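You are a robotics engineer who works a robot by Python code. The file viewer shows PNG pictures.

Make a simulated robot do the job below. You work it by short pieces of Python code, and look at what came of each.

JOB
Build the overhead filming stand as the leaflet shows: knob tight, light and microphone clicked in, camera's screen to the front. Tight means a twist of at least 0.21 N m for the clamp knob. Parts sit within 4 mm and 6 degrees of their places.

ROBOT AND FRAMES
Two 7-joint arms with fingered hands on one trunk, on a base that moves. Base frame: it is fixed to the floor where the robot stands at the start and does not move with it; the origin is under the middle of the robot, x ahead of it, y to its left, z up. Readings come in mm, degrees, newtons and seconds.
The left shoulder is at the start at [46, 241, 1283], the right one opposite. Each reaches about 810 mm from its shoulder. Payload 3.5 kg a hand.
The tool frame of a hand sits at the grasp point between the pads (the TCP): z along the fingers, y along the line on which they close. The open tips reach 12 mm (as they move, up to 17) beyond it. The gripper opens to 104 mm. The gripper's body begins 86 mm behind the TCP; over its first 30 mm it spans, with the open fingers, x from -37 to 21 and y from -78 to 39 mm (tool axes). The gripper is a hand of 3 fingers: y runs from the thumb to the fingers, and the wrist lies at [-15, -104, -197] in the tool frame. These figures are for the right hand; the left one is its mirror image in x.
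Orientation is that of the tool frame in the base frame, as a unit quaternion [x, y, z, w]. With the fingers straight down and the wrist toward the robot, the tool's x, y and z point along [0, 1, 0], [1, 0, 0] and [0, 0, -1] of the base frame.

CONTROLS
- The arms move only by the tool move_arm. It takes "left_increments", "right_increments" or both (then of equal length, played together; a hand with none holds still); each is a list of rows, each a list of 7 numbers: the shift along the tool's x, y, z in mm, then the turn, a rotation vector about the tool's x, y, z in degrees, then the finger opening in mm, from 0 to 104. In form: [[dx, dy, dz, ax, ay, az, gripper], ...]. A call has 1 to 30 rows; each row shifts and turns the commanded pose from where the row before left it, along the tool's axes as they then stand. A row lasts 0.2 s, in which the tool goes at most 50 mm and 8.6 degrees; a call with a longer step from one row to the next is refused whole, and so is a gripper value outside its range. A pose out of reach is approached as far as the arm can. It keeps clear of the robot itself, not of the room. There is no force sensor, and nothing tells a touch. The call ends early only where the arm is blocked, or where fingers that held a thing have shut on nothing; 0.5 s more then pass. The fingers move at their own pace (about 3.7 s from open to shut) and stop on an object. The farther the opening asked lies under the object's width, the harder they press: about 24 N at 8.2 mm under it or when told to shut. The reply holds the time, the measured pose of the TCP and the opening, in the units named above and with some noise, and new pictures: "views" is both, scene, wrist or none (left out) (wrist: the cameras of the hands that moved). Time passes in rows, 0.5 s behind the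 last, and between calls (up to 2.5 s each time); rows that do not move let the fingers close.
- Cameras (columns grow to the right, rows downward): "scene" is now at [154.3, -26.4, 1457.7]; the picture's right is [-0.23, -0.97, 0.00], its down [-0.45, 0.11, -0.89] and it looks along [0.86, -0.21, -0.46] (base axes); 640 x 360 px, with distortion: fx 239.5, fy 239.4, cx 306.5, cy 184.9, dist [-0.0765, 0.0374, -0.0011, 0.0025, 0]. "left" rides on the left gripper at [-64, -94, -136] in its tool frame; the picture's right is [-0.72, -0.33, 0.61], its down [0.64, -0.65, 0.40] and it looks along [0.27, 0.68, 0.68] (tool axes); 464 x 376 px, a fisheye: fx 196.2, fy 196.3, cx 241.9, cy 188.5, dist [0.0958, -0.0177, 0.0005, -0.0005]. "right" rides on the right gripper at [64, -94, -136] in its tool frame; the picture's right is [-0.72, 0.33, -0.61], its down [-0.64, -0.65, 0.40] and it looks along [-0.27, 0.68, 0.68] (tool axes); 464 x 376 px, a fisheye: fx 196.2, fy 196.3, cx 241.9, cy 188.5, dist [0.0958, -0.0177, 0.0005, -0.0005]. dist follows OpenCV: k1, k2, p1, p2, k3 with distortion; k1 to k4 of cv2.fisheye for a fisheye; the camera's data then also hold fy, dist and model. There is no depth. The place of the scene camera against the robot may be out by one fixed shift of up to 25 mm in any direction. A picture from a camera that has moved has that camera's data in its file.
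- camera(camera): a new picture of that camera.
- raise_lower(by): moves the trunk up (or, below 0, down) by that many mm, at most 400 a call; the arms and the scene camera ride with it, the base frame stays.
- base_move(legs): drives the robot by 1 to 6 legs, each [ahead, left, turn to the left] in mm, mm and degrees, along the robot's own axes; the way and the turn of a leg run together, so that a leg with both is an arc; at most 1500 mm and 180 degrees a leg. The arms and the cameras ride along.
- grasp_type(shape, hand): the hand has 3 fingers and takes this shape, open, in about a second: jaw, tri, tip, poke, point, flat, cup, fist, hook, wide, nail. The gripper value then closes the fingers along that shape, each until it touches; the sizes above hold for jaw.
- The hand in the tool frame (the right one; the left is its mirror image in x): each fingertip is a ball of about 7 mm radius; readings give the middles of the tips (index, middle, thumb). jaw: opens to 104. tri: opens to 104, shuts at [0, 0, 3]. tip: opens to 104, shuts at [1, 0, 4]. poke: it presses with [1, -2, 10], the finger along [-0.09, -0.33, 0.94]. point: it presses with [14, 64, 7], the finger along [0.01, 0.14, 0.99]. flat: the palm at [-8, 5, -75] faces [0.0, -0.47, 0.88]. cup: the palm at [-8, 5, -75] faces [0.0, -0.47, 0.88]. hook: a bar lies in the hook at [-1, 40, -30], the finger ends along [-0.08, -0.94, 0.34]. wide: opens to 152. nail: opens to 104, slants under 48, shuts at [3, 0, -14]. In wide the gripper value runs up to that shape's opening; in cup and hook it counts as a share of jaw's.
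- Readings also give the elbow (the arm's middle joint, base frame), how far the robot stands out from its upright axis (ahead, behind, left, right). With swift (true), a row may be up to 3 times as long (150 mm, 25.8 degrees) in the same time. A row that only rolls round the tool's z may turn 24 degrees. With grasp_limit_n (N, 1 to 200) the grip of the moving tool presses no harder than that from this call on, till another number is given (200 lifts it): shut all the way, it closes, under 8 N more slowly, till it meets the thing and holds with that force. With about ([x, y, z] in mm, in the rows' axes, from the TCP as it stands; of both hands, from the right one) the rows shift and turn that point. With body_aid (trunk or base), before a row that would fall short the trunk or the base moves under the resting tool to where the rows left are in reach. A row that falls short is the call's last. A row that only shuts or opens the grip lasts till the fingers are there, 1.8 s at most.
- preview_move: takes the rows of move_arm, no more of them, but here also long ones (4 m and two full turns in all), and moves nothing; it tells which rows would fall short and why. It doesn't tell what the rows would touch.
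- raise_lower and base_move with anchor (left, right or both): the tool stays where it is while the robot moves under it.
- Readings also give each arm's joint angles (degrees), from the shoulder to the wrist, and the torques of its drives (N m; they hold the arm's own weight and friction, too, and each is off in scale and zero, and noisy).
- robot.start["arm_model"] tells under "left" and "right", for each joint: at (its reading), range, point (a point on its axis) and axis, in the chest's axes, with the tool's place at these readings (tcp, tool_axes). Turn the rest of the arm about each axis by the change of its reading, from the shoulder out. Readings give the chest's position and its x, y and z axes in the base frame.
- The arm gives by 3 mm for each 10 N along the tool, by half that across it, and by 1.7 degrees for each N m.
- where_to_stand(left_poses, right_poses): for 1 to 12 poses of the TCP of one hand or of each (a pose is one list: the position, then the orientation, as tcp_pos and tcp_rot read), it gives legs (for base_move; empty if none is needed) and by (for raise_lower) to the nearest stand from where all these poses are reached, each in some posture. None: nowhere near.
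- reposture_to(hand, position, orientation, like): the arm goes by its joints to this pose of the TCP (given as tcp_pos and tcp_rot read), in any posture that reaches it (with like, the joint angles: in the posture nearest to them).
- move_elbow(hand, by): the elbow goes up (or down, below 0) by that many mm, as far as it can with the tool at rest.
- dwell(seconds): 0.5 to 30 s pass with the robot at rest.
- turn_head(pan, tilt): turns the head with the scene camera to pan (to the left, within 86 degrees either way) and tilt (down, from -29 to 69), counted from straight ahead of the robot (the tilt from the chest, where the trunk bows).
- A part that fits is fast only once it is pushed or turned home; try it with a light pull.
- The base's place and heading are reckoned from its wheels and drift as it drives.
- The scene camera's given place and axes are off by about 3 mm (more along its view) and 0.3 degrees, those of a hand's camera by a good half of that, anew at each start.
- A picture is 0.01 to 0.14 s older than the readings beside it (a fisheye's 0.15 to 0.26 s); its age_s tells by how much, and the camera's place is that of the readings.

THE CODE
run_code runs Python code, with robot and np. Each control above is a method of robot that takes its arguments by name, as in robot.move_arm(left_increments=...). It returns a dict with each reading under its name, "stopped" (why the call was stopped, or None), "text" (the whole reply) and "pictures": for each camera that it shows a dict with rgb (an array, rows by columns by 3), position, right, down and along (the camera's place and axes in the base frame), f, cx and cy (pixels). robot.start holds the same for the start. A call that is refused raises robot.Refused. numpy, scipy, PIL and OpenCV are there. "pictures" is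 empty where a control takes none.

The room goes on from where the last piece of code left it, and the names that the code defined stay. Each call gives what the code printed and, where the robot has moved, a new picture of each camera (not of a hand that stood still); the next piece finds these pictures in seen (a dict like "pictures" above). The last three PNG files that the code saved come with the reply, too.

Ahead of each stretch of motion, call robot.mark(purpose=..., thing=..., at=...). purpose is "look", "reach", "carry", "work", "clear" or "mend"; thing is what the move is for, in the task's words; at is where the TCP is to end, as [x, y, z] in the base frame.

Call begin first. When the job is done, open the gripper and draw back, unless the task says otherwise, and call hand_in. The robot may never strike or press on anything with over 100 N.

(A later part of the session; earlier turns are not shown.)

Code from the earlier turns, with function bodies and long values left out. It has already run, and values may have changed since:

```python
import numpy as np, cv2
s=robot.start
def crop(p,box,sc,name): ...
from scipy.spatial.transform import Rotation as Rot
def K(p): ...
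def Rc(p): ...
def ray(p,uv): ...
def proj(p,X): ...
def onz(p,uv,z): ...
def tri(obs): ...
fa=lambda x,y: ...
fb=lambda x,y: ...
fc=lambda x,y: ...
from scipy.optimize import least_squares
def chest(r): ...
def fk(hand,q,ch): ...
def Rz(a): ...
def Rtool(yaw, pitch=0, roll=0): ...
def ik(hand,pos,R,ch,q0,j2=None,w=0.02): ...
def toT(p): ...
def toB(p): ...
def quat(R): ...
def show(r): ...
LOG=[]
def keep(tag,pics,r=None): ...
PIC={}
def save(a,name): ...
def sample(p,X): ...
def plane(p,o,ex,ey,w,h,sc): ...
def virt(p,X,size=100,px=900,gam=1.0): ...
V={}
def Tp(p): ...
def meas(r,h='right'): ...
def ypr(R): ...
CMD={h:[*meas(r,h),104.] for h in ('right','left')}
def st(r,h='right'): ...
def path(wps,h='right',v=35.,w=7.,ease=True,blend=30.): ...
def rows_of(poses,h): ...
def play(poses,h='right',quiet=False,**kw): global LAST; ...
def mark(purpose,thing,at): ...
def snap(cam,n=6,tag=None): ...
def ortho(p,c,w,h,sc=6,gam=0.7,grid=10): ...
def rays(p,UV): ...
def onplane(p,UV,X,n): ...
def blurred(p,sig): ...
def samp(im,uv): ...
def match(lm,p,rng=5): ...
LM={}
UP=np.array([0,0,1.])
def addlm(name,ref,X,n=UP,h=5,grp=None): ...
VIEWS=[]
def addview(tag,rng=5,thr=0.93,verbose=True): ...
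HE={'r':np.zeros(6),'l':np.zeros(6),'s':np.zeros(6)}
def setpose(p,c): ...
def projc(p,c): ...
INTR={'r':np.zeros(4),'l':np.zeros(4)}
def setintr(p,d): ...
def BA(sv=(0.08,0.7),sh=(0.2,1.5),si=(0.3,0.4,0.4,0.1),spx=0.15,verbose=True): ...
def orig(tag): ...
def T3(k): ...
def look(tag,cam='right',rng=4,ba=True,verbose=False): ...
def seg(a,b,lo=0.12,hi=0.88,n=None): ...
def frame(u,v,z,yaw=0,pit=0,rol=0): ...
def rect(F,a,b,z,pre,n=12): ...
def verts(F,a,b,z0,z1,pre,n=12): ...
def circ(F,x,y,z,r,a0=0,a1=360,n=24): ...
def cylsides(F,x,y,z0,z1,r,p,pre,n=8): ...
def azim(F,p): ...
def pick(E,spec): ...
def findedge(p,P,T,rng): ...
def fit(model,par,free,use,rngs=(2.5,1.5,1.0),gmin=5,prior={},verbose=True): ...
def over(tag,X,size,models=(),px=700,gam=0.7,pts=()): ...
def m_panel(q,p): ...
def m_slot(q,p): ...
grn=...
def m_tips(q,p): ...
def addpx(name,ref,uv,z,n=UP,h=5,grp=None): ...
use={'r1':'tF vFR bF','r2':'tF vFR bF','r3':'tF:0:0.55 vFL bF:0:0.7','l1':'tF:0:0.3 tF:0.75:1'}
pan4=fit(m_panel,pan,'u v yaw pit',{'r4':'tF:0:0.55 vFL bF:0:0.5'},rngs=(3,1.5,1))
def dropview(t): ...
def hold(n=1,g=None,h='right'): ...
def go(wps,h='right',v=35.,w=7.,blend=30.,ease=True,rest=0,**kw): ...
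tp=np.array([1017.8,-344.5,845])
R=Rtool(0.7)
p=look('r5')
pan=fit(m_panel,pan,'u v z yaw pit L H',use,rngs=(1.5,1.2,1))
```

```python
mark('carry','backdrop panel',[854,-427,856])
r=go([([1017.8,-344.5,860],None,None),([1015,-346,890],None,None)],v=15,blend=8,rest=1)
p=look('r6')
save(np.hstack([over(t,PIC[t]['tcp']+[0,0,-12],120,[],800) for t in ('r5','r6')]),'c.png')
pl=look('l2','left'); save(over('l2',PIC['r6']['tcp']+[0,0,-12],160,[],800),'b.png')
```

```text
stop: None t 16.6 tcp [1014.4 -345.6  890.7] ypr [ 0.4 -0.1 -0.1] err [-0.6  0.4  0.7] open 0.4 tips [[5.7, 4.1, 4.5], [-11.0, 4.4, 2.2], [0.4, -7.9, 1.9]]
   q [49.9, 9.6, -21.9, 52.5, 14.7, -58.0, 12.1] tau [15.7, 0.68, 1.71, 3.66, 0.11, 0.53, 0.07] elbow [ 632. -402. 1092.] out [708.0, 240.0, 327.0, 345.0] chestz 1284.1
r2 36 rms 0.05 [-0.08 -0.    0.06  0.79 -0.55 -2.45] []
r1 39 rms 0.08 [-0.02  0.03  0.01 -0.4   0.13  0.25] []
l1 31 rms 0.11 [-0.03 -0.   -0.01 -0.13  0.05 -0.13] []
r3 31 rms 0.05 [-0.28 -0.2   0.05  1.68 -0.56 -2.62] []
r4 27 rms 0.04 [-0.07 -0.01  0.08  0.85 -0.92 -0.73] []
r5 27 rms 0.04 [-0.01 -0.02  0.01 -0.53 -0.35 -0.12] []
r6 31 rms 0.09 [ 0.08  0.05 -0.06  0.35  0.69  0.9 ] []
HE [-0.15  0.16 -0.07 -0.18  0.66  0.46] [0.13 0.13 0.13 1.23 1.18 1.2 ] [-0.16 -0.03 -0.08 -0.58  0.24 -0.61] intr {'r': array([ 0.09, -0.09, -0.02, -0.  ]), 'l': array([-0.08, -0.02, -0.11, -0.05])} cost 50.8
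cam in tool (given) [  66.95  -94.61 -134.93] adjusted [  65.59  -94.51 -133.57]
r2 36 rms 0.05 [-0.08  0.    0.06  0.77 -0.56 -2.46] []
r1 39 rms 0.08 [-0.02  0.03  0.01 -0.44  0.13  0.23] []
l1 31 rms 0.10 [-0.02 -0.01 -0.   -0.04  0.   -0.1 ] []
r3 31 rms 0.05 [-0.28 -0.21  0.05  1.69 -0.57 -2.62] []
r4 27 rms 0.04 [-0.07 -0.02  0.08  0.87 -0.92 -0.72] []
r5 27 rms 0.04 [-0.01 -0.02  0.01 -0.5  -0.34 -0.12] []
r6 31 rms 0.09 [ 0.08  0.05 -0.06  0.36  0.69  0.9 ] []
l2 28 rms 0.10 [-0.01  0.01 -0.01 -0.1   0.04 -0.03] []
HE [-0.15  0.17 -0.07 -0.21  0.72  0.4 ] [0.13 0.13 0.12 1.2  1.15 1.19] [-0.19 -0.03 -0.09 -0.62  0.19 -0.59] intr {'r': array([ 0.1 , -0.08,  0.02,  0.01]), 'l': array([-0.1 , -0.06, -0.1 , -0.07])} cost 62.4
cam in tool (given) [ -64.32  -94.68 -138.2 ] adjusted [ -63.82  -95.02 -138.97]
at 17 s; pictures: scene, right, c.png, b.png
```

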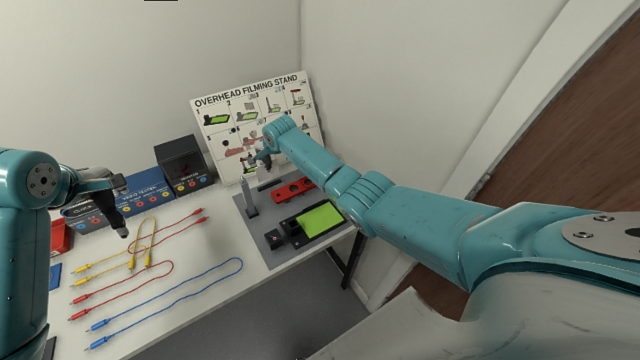

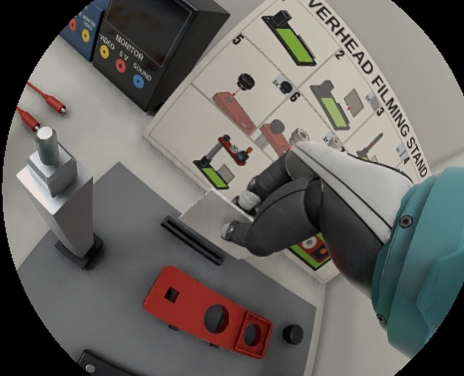

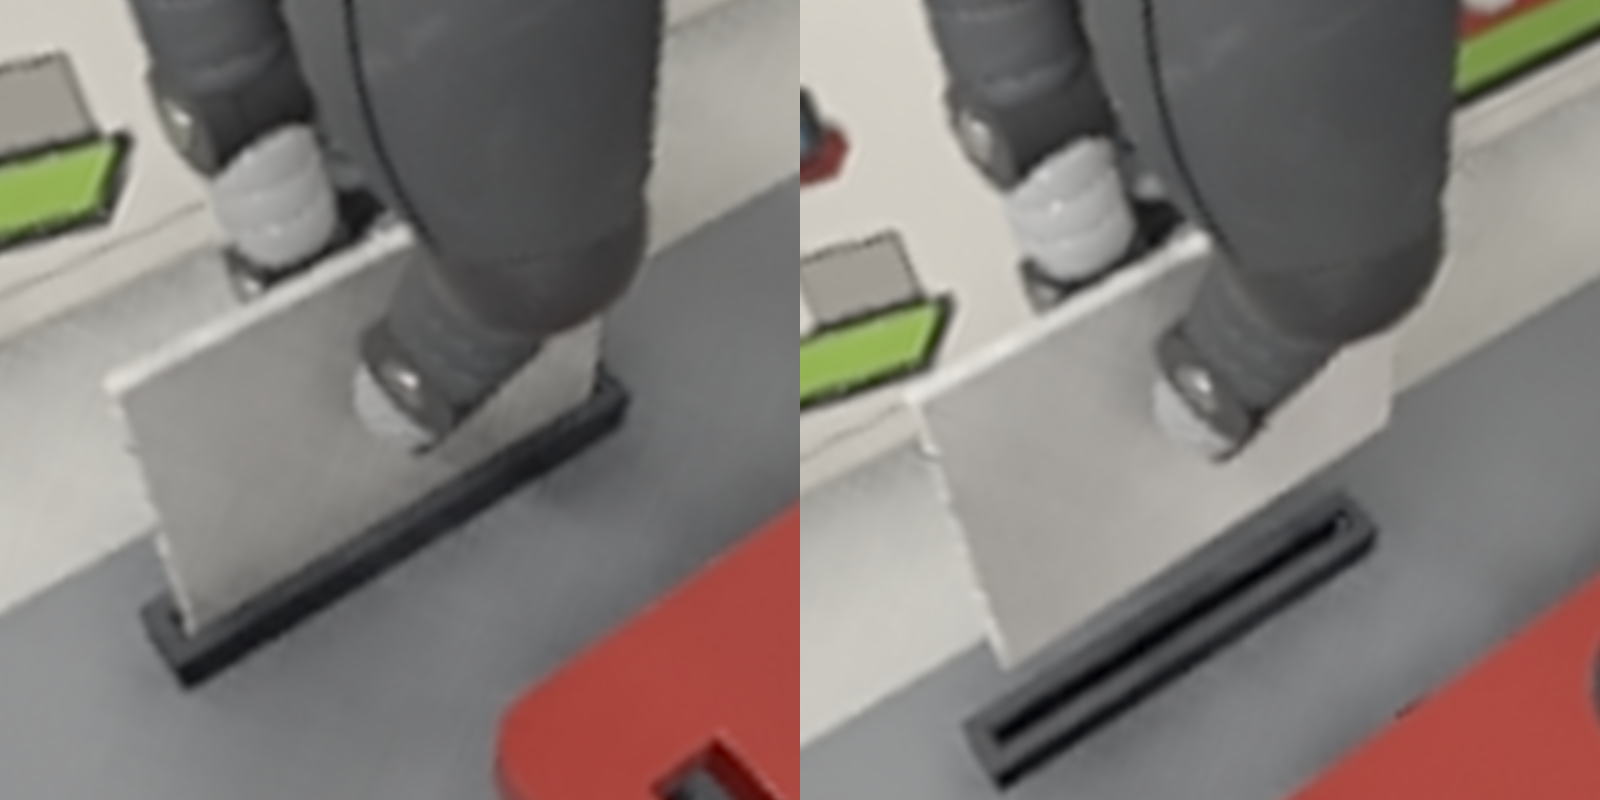

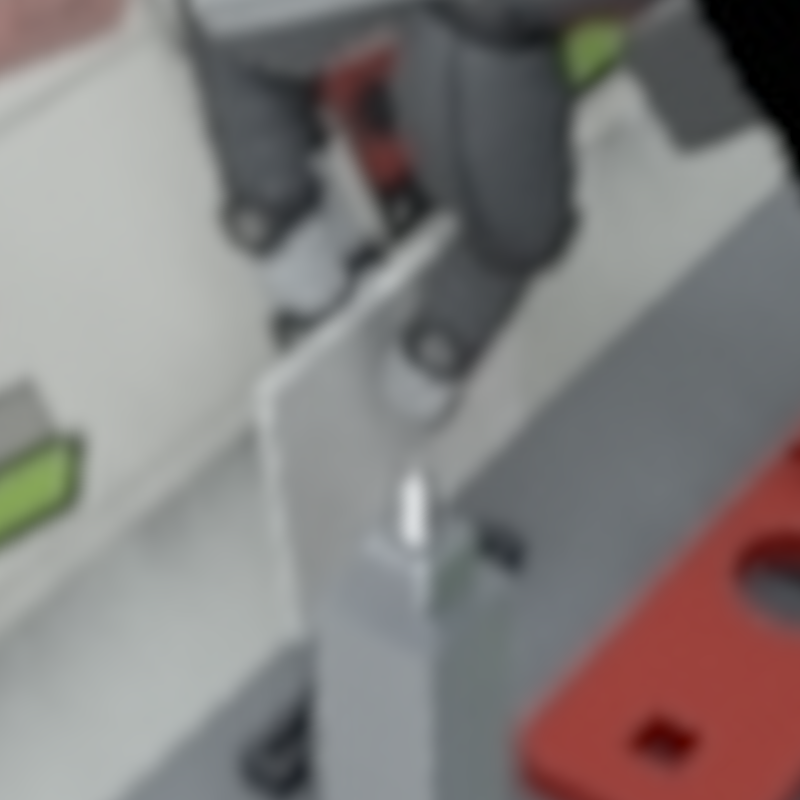

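```python
rh=[x for x in LOG if x[0]=='head'][0][3]
PIC['r1']['tcp'],PIC['r1']['Rt']=meas(rh); PIC['l1']['tcp'],PIC['l1']['Rt']=meas(rh,'left')
HER={'r':meas(s)[1].T@Rc(PIC['r0']),'l':meas(s,'left')[1].T@Rc(PIC['l0'])}
def intool():
    for t in VIEWS:
        p=PIC[t]; Rt=p['Rt']
        print(t,'given',Rt.T@(p['pos0']-p['tcp']),Rot.from_matrix(Rt.T@p['R0']@HER[t[0]].T).as_rotvec(degrees=True),'adj',Rt.T@(p['position']-p['tcp']),Rot.from_matrix(Rt.T@Rc(p)@HER[t[0]].T).as_rotvec(degrees=True),'tcp in cam',Rc(p).T@(p['tcp']-p['position']),p['age_s'])
intool(); print(PIC['l1']['pos0'],PIC['l2']['pos0'],PIC['l1']['tcp'],PIC['l2']['tcp'])
```

```text
r2 given [  64.71  -95.16 -134.42] [-0.13 -0.05 -0.05] adj [  64.76  -96.49 -136.1 ] [-0.07 -0.24  0.15] tcp in cam [ -6.05  33.05 175.78] 0.234
r1 given [  65.55  -94.8  -137.38] [-0.06 -0.12  0.13] adj [  65.3   -95.13 -136.2 ] [-0.05 -0.35  0.28] tcp in cam [ -6.49  33.93 175.13] 0.237
l1 given [ -64.32  -94.68 -138.2 ] [ 0.   -0.   -0.18] adj [ -63.91  -95.06 -138.99] [ 0.1   0.03 -0.39] tcp in cam [  8.44  34.16 176.64] 0.189
r3 given [  65.01  -94.44 -136.23] [-0.04 -0.04 -0.02] adj [  64.44  -95.57 -138.58] [ 0.3  -0.17  0.22] tcp in cam [ -7.3   33.54 176.95] 0.238
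r4 given [  65.46  -94.57 -136.32] [-0.08 -0.1  -0.11] adj [  65.19  -94.44 -137.03] [-0.02 -0.26  0.1 ] tcp in cam [ -6.89  35.01 175.14] 0.241
r5 given [  64.89  -93.99 -136.54] [-0.03  0.    0.01] adj [  65.09  -94.28 -135.76] [ 0.01 -0.19  0.13] tcp in cam [ -6.02  34.48 174.16] 0.228
r6 given [  66.95  -94.61 -134.93] [-0.07 -0.06  0.1 ] adj [  65.58  -94.59 -133.56] [-0.12 -0.32  0.14] tcp in cam [ -4.76  33.84 172.97] 0.232
l2 given [ -64.32  -94.68 -138.2 ] [ 0.01 -0.01 -0.18] adj [ -63.82  -95.02 -138.97] [ 0.1   0.   -0.38] tcp in cam [  8.44  34.14 176.57] 0.217
[ 793.58  -56.29 1187.6 ] [ 793.58  -56.29 1187.6 ] [ 888.61    7.51 1049.4 ] [ 888.61    7.51 1049.4 ]
at 17 s; pictures: none, as the robot has not moved
```

```python
r=robot.dwell(seconds=0.7); LAST=r; st(r)
PIC['r6']['loose']=2.5
p=look('r7'); intool()
```

```text
stop: None t 17.3 tcp [1014.6 -345.4  890.8] ypr [ 0.4 -0.1 -0.1] err [-0.4  0.6  0.8] open 0.4 tips [[5.7, 4.1, 4.5], [-11.0, 4.4, 2.2], [0.4, -7.9, 1.9]]
   q [50.0, 9.6, -21.9, 52.5, 14.7, -58.0, 12.1] tau [15.6, 0.75, 1.7, 3.73, 0.11, 0.57, 0.05] elbow [ 631. -400. 1093.] out [708.0, 240.0, 327.0, 345.0] chestz 1284.1
r2 36 rms 0.04 [-0.03  0.03  0.05  0.54 -0.25 -2.03] []
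r1 39 rms 0.09 [-0.01  0.04  0.   -0.44  0.18  0.32] []
l1 31 rms 0.10 [-0.02 -0.01 -0.   -0.03  0.02 -0.09] []
r3 31 rms 0.04 [-0.24 -0.17  0.05  1.4  -0.28 -2.02] []
r4 27 rms 0.05 [-0.04 -0.    0.08  0.64 -0.69 -0.11] []
r5 27 rms 0.04 [ 0.01 -0.01  0.01 -0.73 -0.14  0.47] []
r6 31 rms 0.10 [ 0.14  0.08 -0.06  0.12  1.03  1.51] ['jk7']
l2 28 rms 0.11 [-0.01  0.01 -0.01 -0.08  0.06 -0.03] []
r7 31 rms 0.05 [-0.01  0.01 -0.04  0.71  0.14 -0.3 ] []
HE [-0.2   0.16 -0.06 -0.12  0.68  0.32] [0.13 0.12 0.12 1.2  1.15 1.19] [-0.2  -0.04 -0.1  -0.5   0.33 -0.53] intr {'r': array([ 0.08, -0.08,  0.02,  0.  ]), 'l': array([-0.1 , -0.05, -0.1 , -0.07])} cost 65.7
cam in tool (given) [  66.85  -94.64 -134.93] adjusted [  65.89  -94.97 -134.94]
r2 given [  64.71  -95.16 -134.42] [-0.13 -0.05 -0.05] adj [  64.59  -96.48 -135.67] [-0.08 -0.26  0.15] tcp in cam [ -5.96  32.78 175.43] 0.234
r1 given [  65.55  -94.8  -137.38] [-0.06 -0.12  0.13] adj [  65.23  -95.11 -136.25] [-0.02 -0.36  0.29] tcp in cam [ -6.55  33.83 175.15] 0.237
l1 given [ -64.32  -94.68 -138.2 ] [ 0.   -0.   -0.18] adj [ -63.89  -95.16 -138.8 ] [ 0.1   0.04 -0.4 ] tcp in cam [  8.34  33.97 176.58] 0.189
r3 given [  65.01  -94.44 -136.23] [-0.04 -0.04 -0.02] adj [  64.29  -95.44 -138.01] [ 0.29 -0.18  0.23] tcp in cam [ -7.17  33.3  176.43] 0.238
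r4 given [  65.46  -94.57 -136.32] [-0.08 -0.1  -0.11] adj [  65.04  -94.25 -136.51] [-0.01 -0.27  0.11] tcp in cam [ -6.75  34.77 174.62] 0.241
r5 given [  64.89  -93.99 -136.54] [-0.03  0.    0.01] adj [  64.95  -94.08 -135.27] [ 0.03 -0.19  0.15] tcp in cam [ -5.88  34.25 173.66] 0.228
r6 given [  66.95  -94.61 -134.93] [-0.07 -0.06  0.1 ] adj [  65.36  -94.49 -132.99] [-0.14 -0.32  0.14] tcp in cam [ -4.64  33.58 172.45] 0.232
l2 given [ -64.32  -94.68 -138.2 ] [ 0.01 -0.01 -0.18] adj [ -63.81  -95.12 -138.77] [ 0.1   0.01 -0.4 ] tcp in cam [  8.32  33.95 176.51] 0.217
r7 given [  66.85  -94.64 -134.93] [-0.09 -0.06  0.07] adj [  65.89  -94.97 -134.94] [-0.01 -0.31  0.19] tcp in cam [ -5.09  34.03 174.32] 0.234
at 17 s; pictures: scene
```

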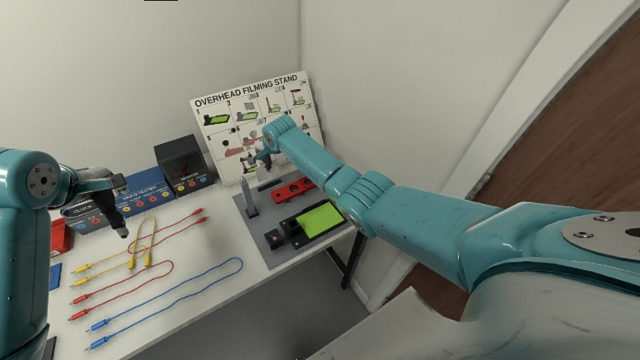

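```python
dropview('r6'); dropview('l2'); LM.pop('jk7'); LM.pop('jk8')
HET={'r':np.array([65.3,-94.7,-136.]),'l':np.array([-64.5,-94.5,-136.5])}
def setprior(p,h):
    if 'given' not in p: p['given']=(p['pos0'].copy(),p['R0'].copy())
    p['pos0']=0.5*(p['given'][0]+p['tcp']+p['Rt']@HET[h]); p['R0']=Rot.from_matrix([p['given'][1],p['Rt']@HER[h]]).mean().as_matrix()
for t in VIEWS: setprior(PIC[t],t[0])
for t in ('r2','r3','r4'): PIC[t]['loose']=4
def locate(tag,sv=(0.1,0.8),spx=0.15):
    p=PIC[tag]; ks=[k for k in LM if tag in LM[k]['obs'] and 'sd' in LM[k]]; X=np.array([LM[k]['X'] for k in ks]); uv=np.array([LM[k]['obs'][tag] for k in ks])
    def f(c):
        setpose(p,c+HE[tag[0]]); return np.r_[(proj(p,X)-uv).ravel()/spx,c/np.repeat(sv,3)]
    sol=least_squares(f,np.zeros(6),loss='soft_l1'); f(sol.x); p['c']=sol.x; print(tag,len(ks),'rms %.2f'%(spx*np.sqrt((sol.fun[:-6]**2).mean())),sol.x)
def look(tag,cam='right',rng=3,ba=True,verbose=False,wait=False):
    global LAST
    if wait: LAST=robot.dwell(seconds=0.5)
    p=snap(cam,6,tag); p['pos0']=p['position'].copy(); p['R0']=Rc(p); setprior(p,cam[0]); setpose(p,HE[cam[0]]); setintr(p,INTR[cam[0]])
    addview(tag,rng,verbose=verbose)
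    if ba: BA(verbose=verbose); locate(tag)
    else: locate(tag); dropview(tag)
    print('tcp',p['tcp'],'cam in tool',p['Rt'].T@(p['position']-p['tcp']))
    return p
BA()
pl=look('l3','left',ba=False)
pan=fit(m_panel,pan,'u v z yaw pit L H',use,rngs=(1.5,1.2,1))
im=over('r7',PIC['r7']['tcp']+[0,0,-12],120,[],800); im2=over('l3',PIC['r7']['tcp']+[0,0,-12],160,[],800)
print('TLfront',tri([(V['r7_'],(117,408)),(V['l3_'],(272,396))]),'BLfront',tri([(V['r7_'],(212,667)),(V['l3_'],(300,637))]))
hp=dict(u=1015,v=-345,z=911,yaw=0,pit=0,rol=0,t=0.01,L=80,H=63)
save(np.hstack([over('r7',PIC['r7']['tcp']+[0,0,-12],120,[(m_panel,hp)],800),over('l3',PIC['r7']['tcp']+[0,0,-12],160,[(m_panel,hp)],800)]),'a.png')
print(LM['matBL']['X'])
```

```text
r2 34 rms 0.04 [ 0.02  0.03  0.03  0.2   0.62 -1.48] []
r1 37 rms 0.07 [-0.05  0.05  0.02 -0.08  0.1   0.22] []
l1 30 rms 0.11 [-0.03 -0.01 -0.02 -0.13 -0.   -0.1 ] []
r3 29 rms 0.04 [-0.23 -0.21  0.02  1.83 -0.1  -2.15] []
r4 27 rms 0.04 [ 0.01 -0.    0.01  0.88 -0.64 -0.41] []
r5 27 rms 0.04 [ 0.03 -0.03  0.01 -0.14 -0.14  0.38] []
r7 29 rms 0.04 [ 0.01  0.03 -0.05 -0.03  0.17 -0.25] []
HE [-0.17  0.21 -0.04 -0.33  0.61  0.5 ] [0.13 0.13 0.13 1.23 1.18 1.21] [-0.16 -0.04 -0.1  -0.59 -0.02 -0.47] intr {'r': array([ 0.09, -0.15, -0.08, -0.  ]), 'l': array([-0.05, -0.02, -0.13, -0.05])} cost 33.8
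l3 27 rms 0.11 [-0.02  0.01 -0.02 -0.24  0.04 -0.02]
tcp [ 888.61    7.51 1049.4 ] cam in tool [ -63.93  -94.67 -138.17]
   r1 tF -0.01/0.08(20) vFR 0.09/0.26(12) bF -0.01/0.10(20)
   r2 tF 0.05/0.08(20) vFR 0.02/0.12(11) bF 0.05/0.09(20)
   r3 tF 0.08/0.07(11) vFL 0.06/0.44(12) bF -0.05/0.07(14)
   l1 tF -0.34/0.05(11)
u=1015.34(0.53) v=-342.53(0.18) z=861.26(0.79) yaw=0.53(0.19) pit=0.07(0.65) L=80.89(0.29) H=54.22(1.00)
TLfront (array([1011.9, -303.4,  909.8]), [[1.3, 2.6], [-1.1, -1.5]]) BLfront (array([1008.2, -305.2,  847.6]), [[-1.9, -2.2], [1.9, 1.3]])
[1037.18 -211.07  801.44]
at 17 s; pictures: a.png
```

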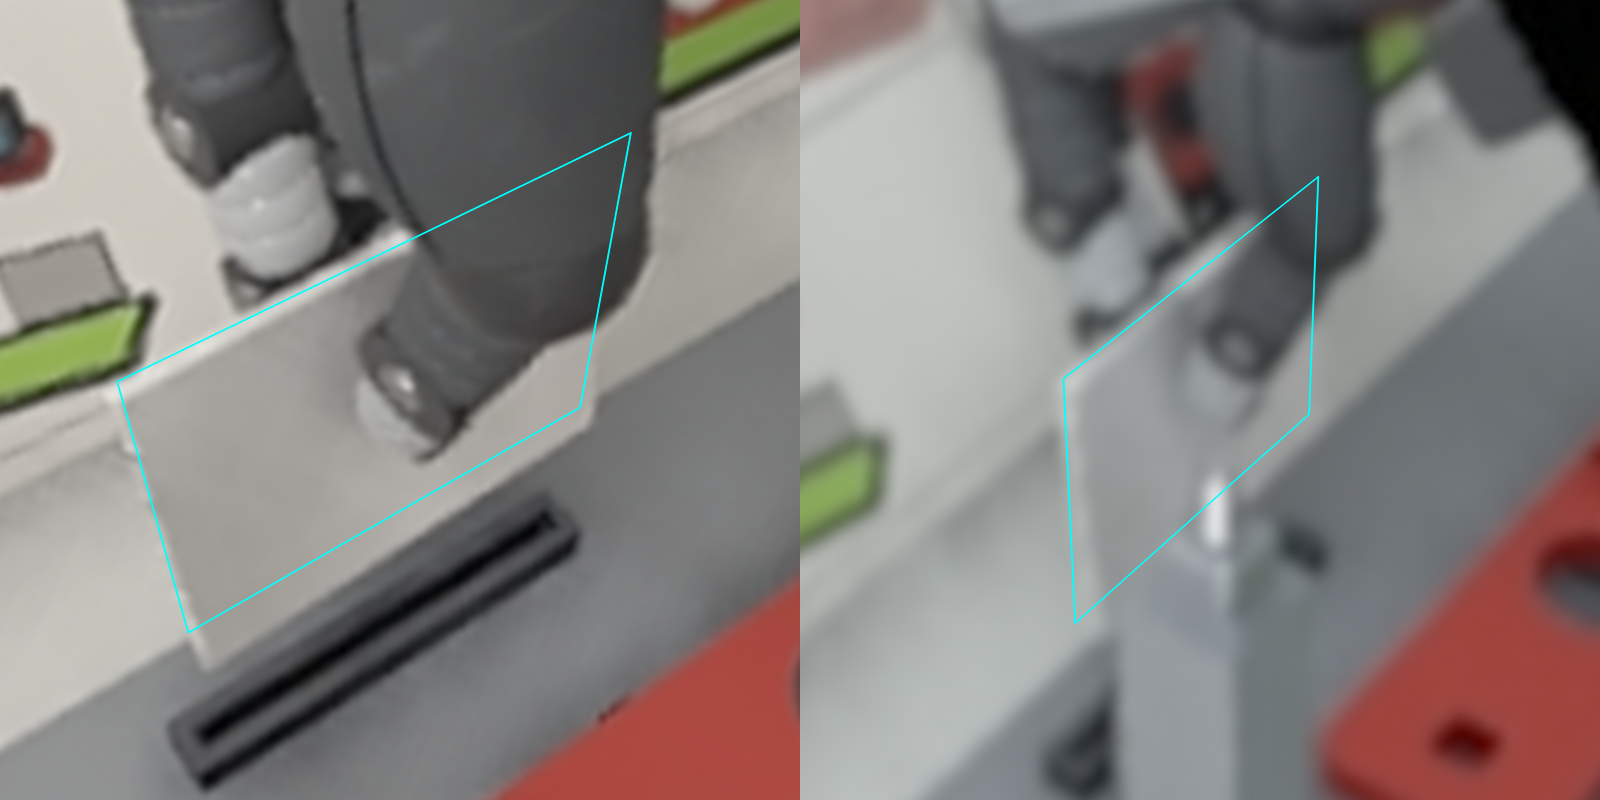

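```python
hp=dict(u=1012.3,v=-343.5,z=909.8,yaw=0.5,pit=3.4,rol=-1,t=0.01,L=80,H=62)
U7={'r7':'tF:0:0.5 vFL bF vFR:0.75:1','l3':'tF:0:0.5 vFL'}
hp=fit(m_panel,hp,'u v z yaw pit rol L H',U7,rngs=(1.5,1.2,1),gmin=3,prior={'L':1,'H':2})
save(np.hstack([over('r7',PIC['r7']['tcp']+[0,0,-12],120,[(m_panel,hp)],800,1.5),over('l3',PIC['r7']['tcp']+[0,0,-12],160,[(m_panel,hp)],800,1.2)]),'a.png')
```

```text
r7 tF -0.48/0.20(6) vFL -0.03/0.29(12) bF 0.00/0.09(20) vFR -0.03/0.28(3)
   l3 tF 0.06/0.10(10) vFL 0.02/0.07(12)
u=1012.77(0.74) v=-342.50(0.64) z=910.33(1.00) yaw=1.70(0.40) pit=3.79(0.94) rol=-1.54(0.55) L=78.28(0.74) H=61.73(1.42)
at 17 s; pictures: a.png
```

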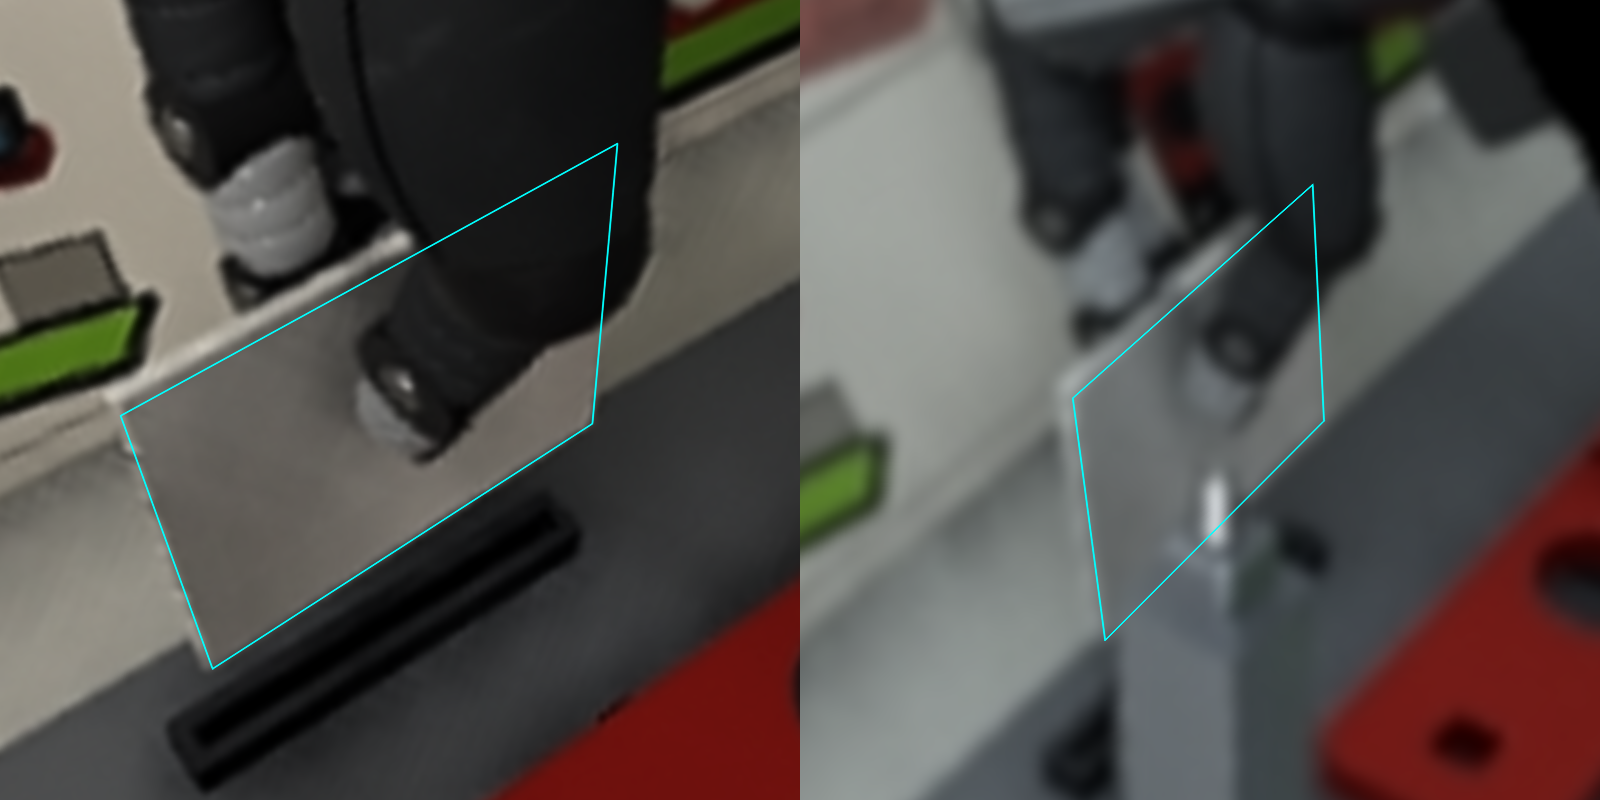

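```python
hp=dict(u=1012.3,v=-343.3,z=910.3,yaw=0.5,pit=3.4,rol=-1,t=0.01,L=80,H=61)
hp=fit(m_panel,hp,'u v z yaw pit rol H',U7,rngs=(2,1.5,1.2),gmin=3,prior={'L':1,'H':1})
slot=fit(m_slot,dict(u=854,v=-425.5,z=823,yaw=0.9,a=4.5,b=81,A=10,B=88),'u v z yaw a b',{'r1':'iF iB iL iR','r2':'iF iB iL iR'},rngs=(1.5,1.2,1))
def FQ(q): return frame(q['u'],q['v'],q['z'],q.get('yaw',0),q.get('pit',0),q.get('rol',0))
def moved(Fm,Fd,cmd=None):
    cmd=cmd or CMD['right']; D=Fd.R@Fm.R.T; return Fd.o+D@(cmd[0]-Fm.o), D@cmd[1]
def carried(q,a,b):
    """part fixed to the camera: from picture a to picture b"""
    F=FQ(q); D=Rc(PIC[b])@Rc(PIC[a]).T; o=PIC[b]['position']+D@(F.o-PIC[a]['position']); e=Rot.from_matrix(D@F.R).as_euler('ZYX',degrees=True)
    return {**q,**dict(u=o[0],v=o[1],z=o[2],yaw=e[0],pit=e[1],rol=e[2])}
tp,R=moved(FQ(hp),frame(slot['u']-1.5,slot['v'],slot['z']+61+9,0.9)); print(tp,ypr(R))
r=go([(tp+[15,8,18],R,None),(tp,R,None)],v=30,blend=20)
p=look('r8',wait=True)
hp8=carried(hp,'r7','r8')
save(over('r8',[854,-425,850],130,[(m_panel,hp8),(m_slot,slot)],1000,0.7),'a.png')
```

```text
r7 tF 0.15/0.10(10) vFL -0.00/0.41(12) bF -0.01/0.09(20) vFR -0.17/0.31(3)
   l3 tF -0.64/0.10(10) vFL 0.01/0.07(12)
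u=1014.12(0.54) v=-344.01(0.21) z=910.60(0.69) yaw=2.74(0.29) pit=5.29(0.70) rol=0.23(0.43) H=61.47(0.98)
   r1 iF -0.18/0.04(20) iB 0.22/0.07(20) iL -0.34/0.05(3) iR -0.12/0.05(3)
   r2 iF 0.15/0.17(20) iB -0.14/0.08(20) iL 0.19/0.00(3) iR 0.09/0.05(3)
u=853.67(0.08) v=-425.84(0.31) z=822.65(0.46) yaw=0.80(0.21) a=4.50(0.13) b=80.13(0.40)
[ 854.88 -427.91  872.21] [-1.12  5.3  -0.04]
stop: None t 19.3 tcp [ 854.3 -428.5  873. ] ypr [-1.4  5.2  0.1] err [-0.6 -0.6  0.8] open 0.4 tips [[5.7, 4.1, 4.5], [-11.0, 4.4, 2.2], [0.4, -7.9, 1.9]]
   q [11.5, 29.3, -11.6, 102.7, 17.6, -62.2, 19.6] tau [7.54, 6.62, 2.81, 3.68, 0.09, 0.68, 0.02] elbow [ 462. -503. 1022.] out [609.0, 240.0, 328.0, 453.0] chestz 1284.3
HE [-0.12  0.22 -0.07 -0.37  0.54  0.49] [0.12 0.12 0.11 1.22 1.17 1.19] [-0.17 -0.09 -0.13 -0.48 -0.03 -0.65] intr {'r': array([ 0.04, -0.06,  0.03, -0.  ]), 'l': array([-0.05,  0.05, -0.11, -0.07])} cost 42.5
r8 31 rms 0.05 [ 0.01 -0.08 -0.06 -0.42 -0.06 -0.49]
tcp [ 854.14 -428.53  873.1 ] cam in tool [  65.06  -95.28 -135.16]
at 20 s; pictures: scene, right, a.png
```

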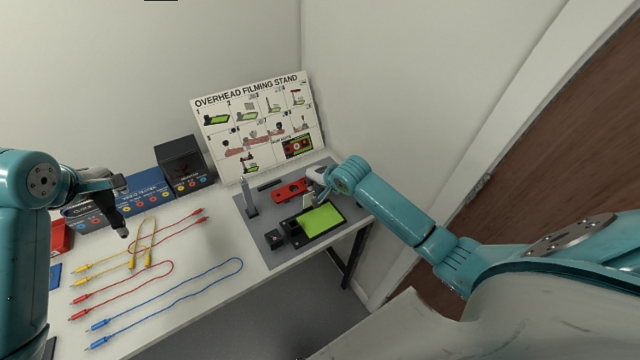

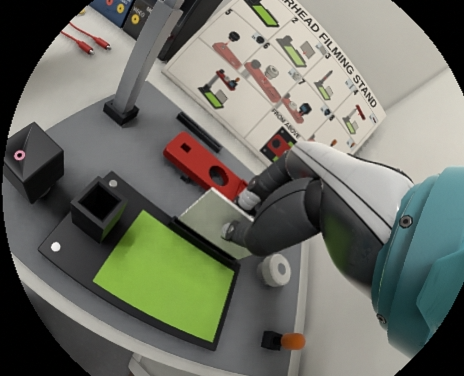

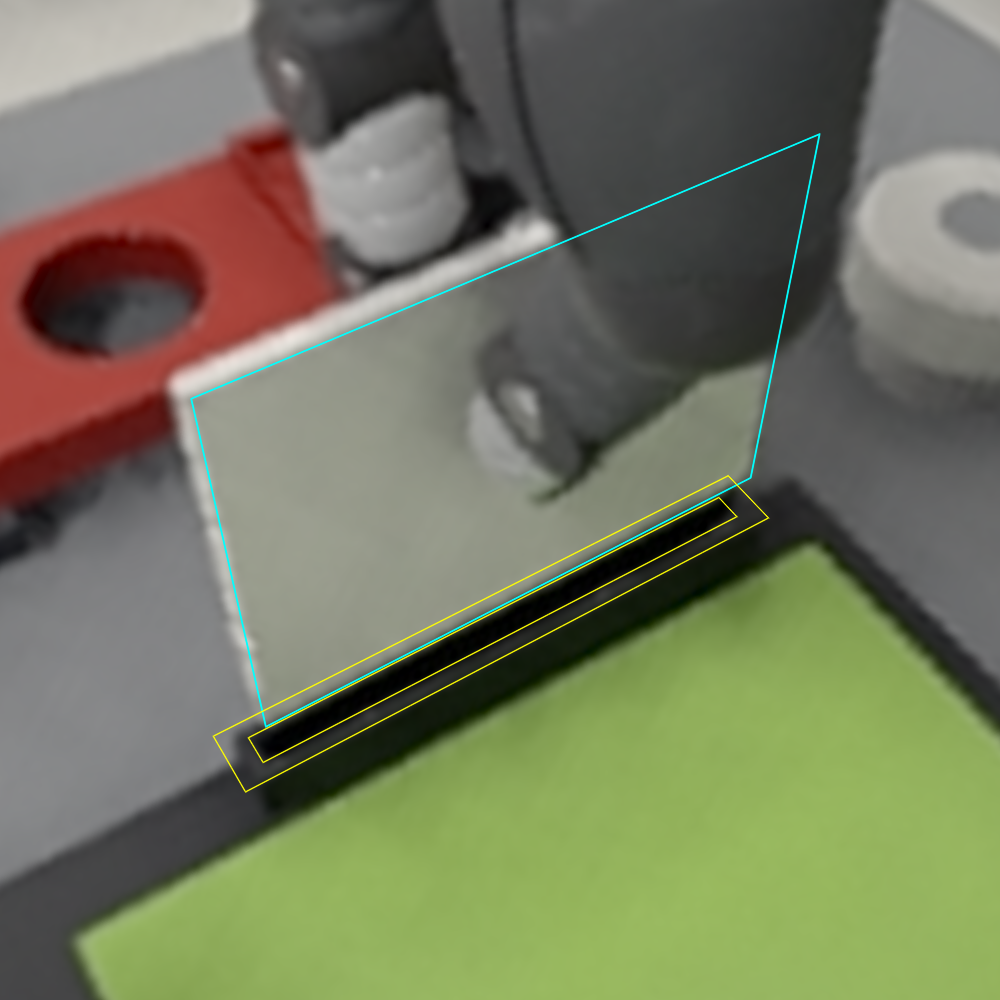

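```python
def ghost(src,a,b,name):
    p={k:v for k,v in PIC[src].items()}; D=Rc(PIC[b])@Rc(PIC[a]).T
    p['position']=PIC[b]['position']+D@(p['position']-PIC[a]['position']); p['right'],p['down'],p['along']=(D@Rc(PIC[src])).T.copy(); PIC[name]=p
def reloc(t): addview(t,2,verbose=False); locate(t); dropview(t)
for t in VIEWS: addview(t,3,verbose=False)
BA(); reloc('l3'); ghost('l3','r7','r8','lg')
for k in ['scr1','scr2','gBL','gBR','gFL','gFR','matBL','matFL','light','jack']: print(k,LM[k]['X'],list(LM[k]['obs']))
q=dict(hp8); q['t']=3; q['u']+=1.5
hp8b=fit(m_panel,q,'u v z yaw pit rol t L H',{'r8':'tF:0:0.5 tB:0:0.2 vFL vBL bF vFR:0.75:1','lg':'tF:0:0.5 vFL vBL:0.2:1'},rngs=(1.2,1,1),gmin=3,prior={'L':1,'H':1})
hp8c=fit(m_panel,hp8b,'u v z yaw pit rol t H',{'r8':'tF:0:0.5 tB:0:0.2 vFL vBL bF vFR:0.75:1'},rngs=(1.2,1,1),gmin=3,prior={'L':1,'H':1})
grn=fit(m_slot,{**grn,'z':811.5,'v':-418.5,'u':805,'a':83,'b':124.5},'u v z yaw a b',{'r1':'iF iB iL:0:0.25 iL:0.8:1 iR','r2':'iB iL:0.75:1 iR:0.7:1','r8':'iF iB iL iR'})
slot=fit(m_slot,slot,'u v z yaw a b',{'r1':'iF iB iL iR','r2':'iF iB iL iR','r8':'iF iL iR'},rngs=(1.2,1.2,1))
sock=fit(m_slot,dict(u=806.8,v=-327.5,z=853,yaw=1,a=23,b=21.2,A=30,B=30),'u v z yaw a b',{'r1':'iF iB iL iR','r2':'iF iB iL iR','r8':'iF iB iL iR'})
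for q in (hp8b,hp8c):
    F=FQ(q); print(F(0,q['L']/2,-q['H']),F(0,-q['L']/2,-q['H']))
F=FQ(slot); print(F(0,slot['b']/2,0),F(0,-slot['b']/2,0))
save(np.vstack([np.hstack([over('r8',F(0,y,3),30,m,600,0.5) for y in (40,-40)]) for m in ([],[(m_panel,hp8b),(m_slot,slot)])]),'a.png')
save(np.vstack([np.hstack([over(t,F(0,y,0),30,[(m_slot,slot)],500,0.5) for y in (40,-40)]) for t in ('r1','r2')]),'b.png')
```

```text
r2 34 rms 0.04 [-0.02  0.04  0.04  0.46  0.43 -1.45] []
r1 39 rms 0.06 [-0.06  0.06  0.04  0.08  0.25  0.41] []
l1 30 rms 0.12 [-0.03 -0.01 -0.02 -0.11 -0.02 -0.14] []
r3 29 rms 0.04 [-0.21 -0.18  0.04  1.97 -0.07 -1.98] []
r4 27 rms 0.04 [ 0.03  0.04  0.03  0.98 -0.66 -0.22] []
r5 27 rms 0.04 [ 0.03  0.    0.03 -0.06 -0.18  0.55] []
r7 29 rms 0.04 [ 0.01  0.05 -0.03  0.15  0.13 -0.12] []
r8 32 rms 0.06 [ 0.01 -0.07 -0.06 -0.48 -0.06 -0.51] []
HE [-0.13  0.22 -0.07 -0.42  0.56  0.47] [0.12 0.12 0.11 1.22 1.17 1.18] [-0.17 -0.09 -0.12 -0.49 -0.09 -0.65] intr {'r': array([ 0.06, -0.07,  0.05,  0.01]), 'l': array([-0.05,  0.04, -0.12, -0.06])} cost 42.2
l3 27 rms 0.12 [-0.01  0.01 -0.03 -0.33  0.1   0.01]
scr1 [ 847.36 -314.98  812.18] ['r2', 'r1', 'r8']
scr2 [ 766.82 -316.26  812.21] ['r2', 'r1', 'r8']
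gBL [ 846.11 -354.44  811.64] ['r2', 'r1', 'r8']
gBR [ 848.45 -478.9   811.65] ['r2', 'r1', 'r8']
gFL [ 763.3  -356.14  811.63] ['r1', 'r8']
gFR [ 763.89 -481.07  811.64] ['r1', 'r8']
matBL [1037.58 -210.9   801.41] ['r1', 'l1', 'r3', 'r4', 'r5', 'r7']
matFL [ 736.84 -214.07  806.  ] ['r1']
light [ 876.01 -534.64  833.59] ['r2', 'r1', 'r8']
jack [ 787.3  -259.06  862.  ] ['r1']
   r8 tF 0.32/0.09(10) tB -0.44/0.08(4) vFL 0.32/0.14(12) vBL -0.28/0.12(12) bF -0.01/0.11(20) vFR -0.02/0.05(3)
   lg tF -0.58/0.09(10) vFL 0.04/0.13(12) vBL -0.30/0.22(10)
u=854.27(0.61) v=-426.85(0.44) z=892.14(0.65) yaw=1.17(0.33) pit=0.43(0.67) rol=-0.36(0.38) t=4.20(0.29) L=79.59(0.56) H=61.76(0.90)
   r8 tF 0.09/0.07(10) tB -0.32/0.07(4) vFL 0.34/0.13(12) vBL -0.35/0.10(12) bF 0.00/0.09(20) vFR 0.02/0.09(3)
u=855.24(1.27) v=-427.01(0.29) z=891.19(1.33) yaw=1.21(0.39) pit=1.60(1.35) rol=-0.25(0.46) t=3.94(0.32) H=60.67(1.68)
   r1 iF -0.03/0.07(20) iB 0.07/0.04(20) iL -0.00/0.06(9) iR -0.02/0.09(20)
   r2 iB -0.03/0.08(20) iL 0.07/0.05(5) iR 0.12/0.09(6)
   r8 iF 0.01/0.09(20) iB -0.01/0.07(20) iL -0.01/0.08(20) iR -0.01/0.10(20)
u=805.67(0.06) v=-417.80(0.09) z=811.58(0.22) yaw=0.78(0.07) a=82.77(0.09) b=124.69(0.16)
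   r1 iF 0.05/0.05(20) iB 0.45/0.07(20) iL -0.33/0.05(3) iR 0.02/0.05(3)
   r2 iF 0.11/0.15(20) iB -0.22/0.10(20) iL 0.11/0.00(3) iR 0.05/0.05(3)
   r8 iF -0.13/0.13(20) iL 0.04/0.05(3) iR -0.72/0.00(1)
u=854.13(0.08) v=-426.55(0.18) z=821.26(0.25) yaw=0.88(0.18) a=4.56(0.15) b=80.61(0.31)
   r1 iF 0.25/0.12(20) iB -0.55/0.19(20) iL -0.07/0.12(20) iR -0.07/0.09(20)
   r2 iF 0.04/0.05(20) iB 0.09/0.12(20) iL -0.15/0.14(20) iR 0.12/0.06(20)
   r8 iF -0.12/0.06(20) iB 0.08/0.08(20) iL 0.13/0.05(20) iR -1.12/0.05(3)
u=807.32(0.04) v=-326.83(0.04) z=853.99(0.10) yaw=0.66(0.28) a=22.90(0.07) b=21.09(0.09)
[ 853.   -387.46  830.14] [ 854.63 -467.03  830.64]
[ 852.71 -387.52  830.37] [ 854.4  -467.09  830.72]
[ 853.51 -386.25  821.26] [ 854.75 -466.84  821.26]
at 20 s; pictures: a.png, b.png
```

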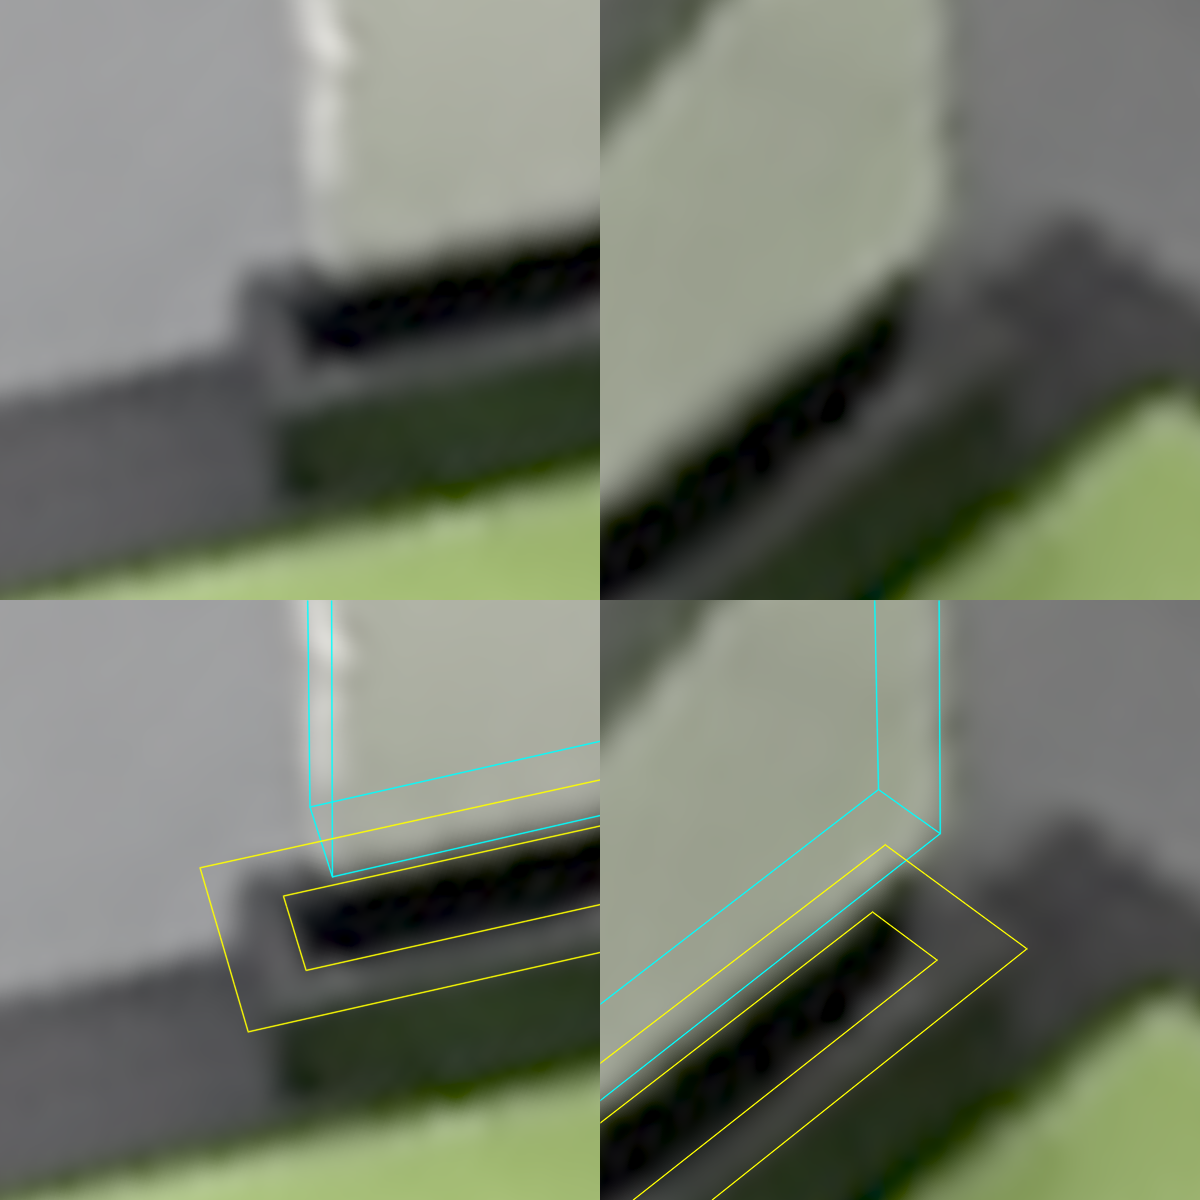

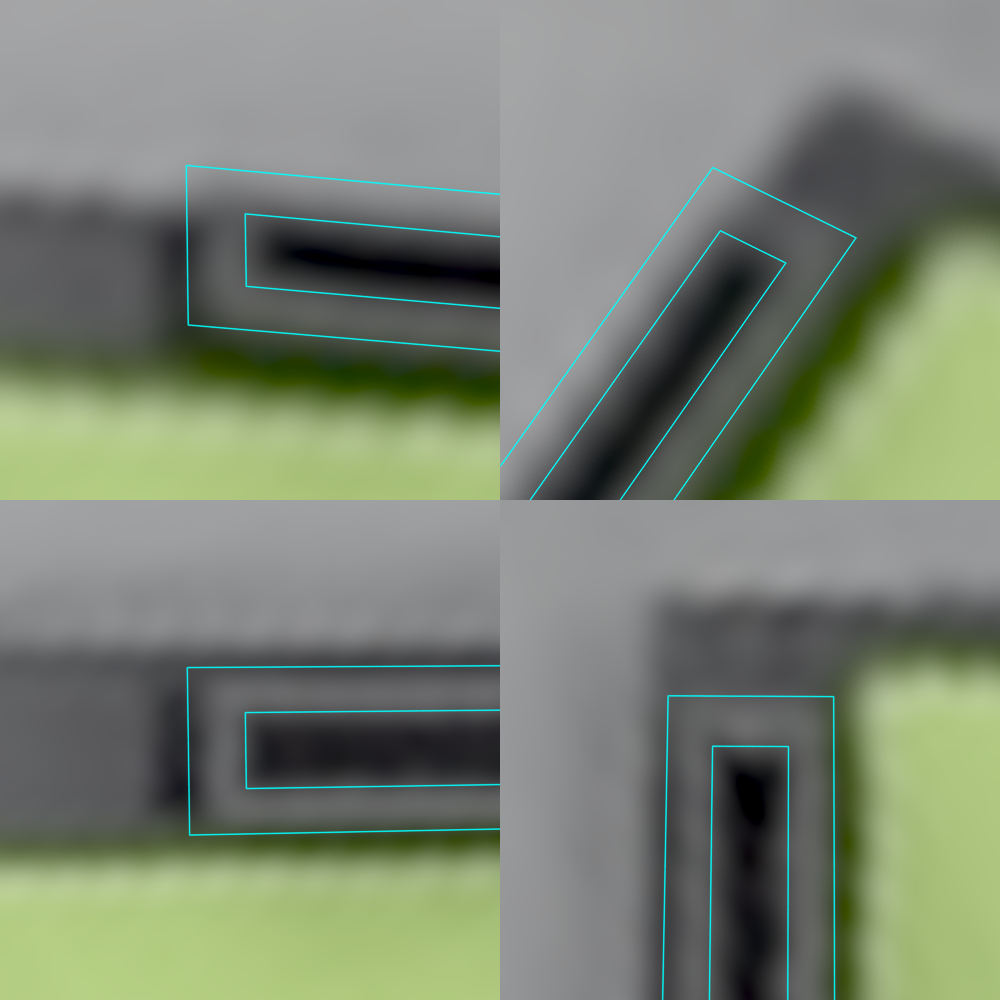

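```python
def nudge(d=(0,0,0),rv=(0,0,0),about=None,cmd=None):
    cmd=cmd or CMD['right']; D=Rot.from_rotvec(rv,degrees=True).as_matrix(); a=cmd[0] if about is None else np.array(about,float)
    return a+D@(cmd[0]-a)+np.array(d,float), D@cmd[1]
tp,R=nudge((0.3,0.7,-5),(0.25,0,-0.3),[854,-427,830])
r=go([(tp,R,None),(tp+[0,0,-8],R,None)],v=4,blend=1)
p=look('r9',wait=True)
q=carried(hp8b,'r8','r9'); print(q)
hp9=fit(m_panel,q,'u v z yaw pit rol',{'r9':'tF:0:0.5 tB:0:0.2 vFL vBL vFR:0.75:1'},rngs=(1.2,1,1),gmin=3,prior=dict(u=1,v=1,z=1,yaw=1,pit=1,rol=1))
save(np.hstack([over('r9',[854,-425,845],130,m,800,0.7) for m in ([],[(m_panel,q),(m_slot,slot)])]),'a.png')
```

```text
stop: None t 21.1 tcp [ 853.8 -427.3  858.6] ypr [-1.2  5.2  0. ] err [-1.4  0.1 -0.6] open 0.4 tips [[5.7, 4.1, 4.5], [-11.0, 4.4, 2.2], [0.4, -7.9, 1.9]]
   q [11.2, 28.7, -12.2, 100.5, 17.0, -60.0, 19.2] tau [7.59, 5.37, 2.75, 3.44, 0.01, 0.7, 0.07] elbow [ 463. -501. 1019.] out [609.0, 240.0, 327.0, 450.0] chestz 1284.3
HE [-0.16  0.21 -0.07 -0.45  0.48  0.51] [0.12 0.12 0.11 1.21 1.17 1.18] [-0.19 -0.1  -0.11 -0.43 -0.12 -0.62] intr {'r': array([ 0.08, -0.06,  0.01,  0.  ]), 'l': array([-0.04,  0.05, -0.12, -0.07])} cost 51.5
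r9 31 rms 0.08 [-0.08  0.01 -0.04  0.27 -0.11 -0.02]
tcp [ 853.7  -427.24  858.6 ] cam in tool [  65.13  -94.08 -135.99]
{'u': np.float64(854.9600589447814), 'v': np.float64(-426.18647385965045), 'z': np.float64(878.9423874023852), 'yaw': np.float64(1.1727574042716626), 'pit': np.float64(0.4600623959766536), 'rol': np.float64(-0.3756230833960196), 't': np.float64(4.203689844752056), 'L': np.float64(79.58803360107757), 'H': np.float64(61.757270098521474)}
   r9 tF 0.12/0.18(10) tB -0.30/0.07(4) vFL 0.29/0.20(12) vBL -0.21/0.09(12) vFR 0.03/0.20(3)
u=855.06(0.63) v=-425.91(0.24) z=879.20(0.72) yaw=2.70(0.79) pit=2.52(1.34) rol=0.15(0.55)
at 22 s; pictures: scene, right, a.png
```

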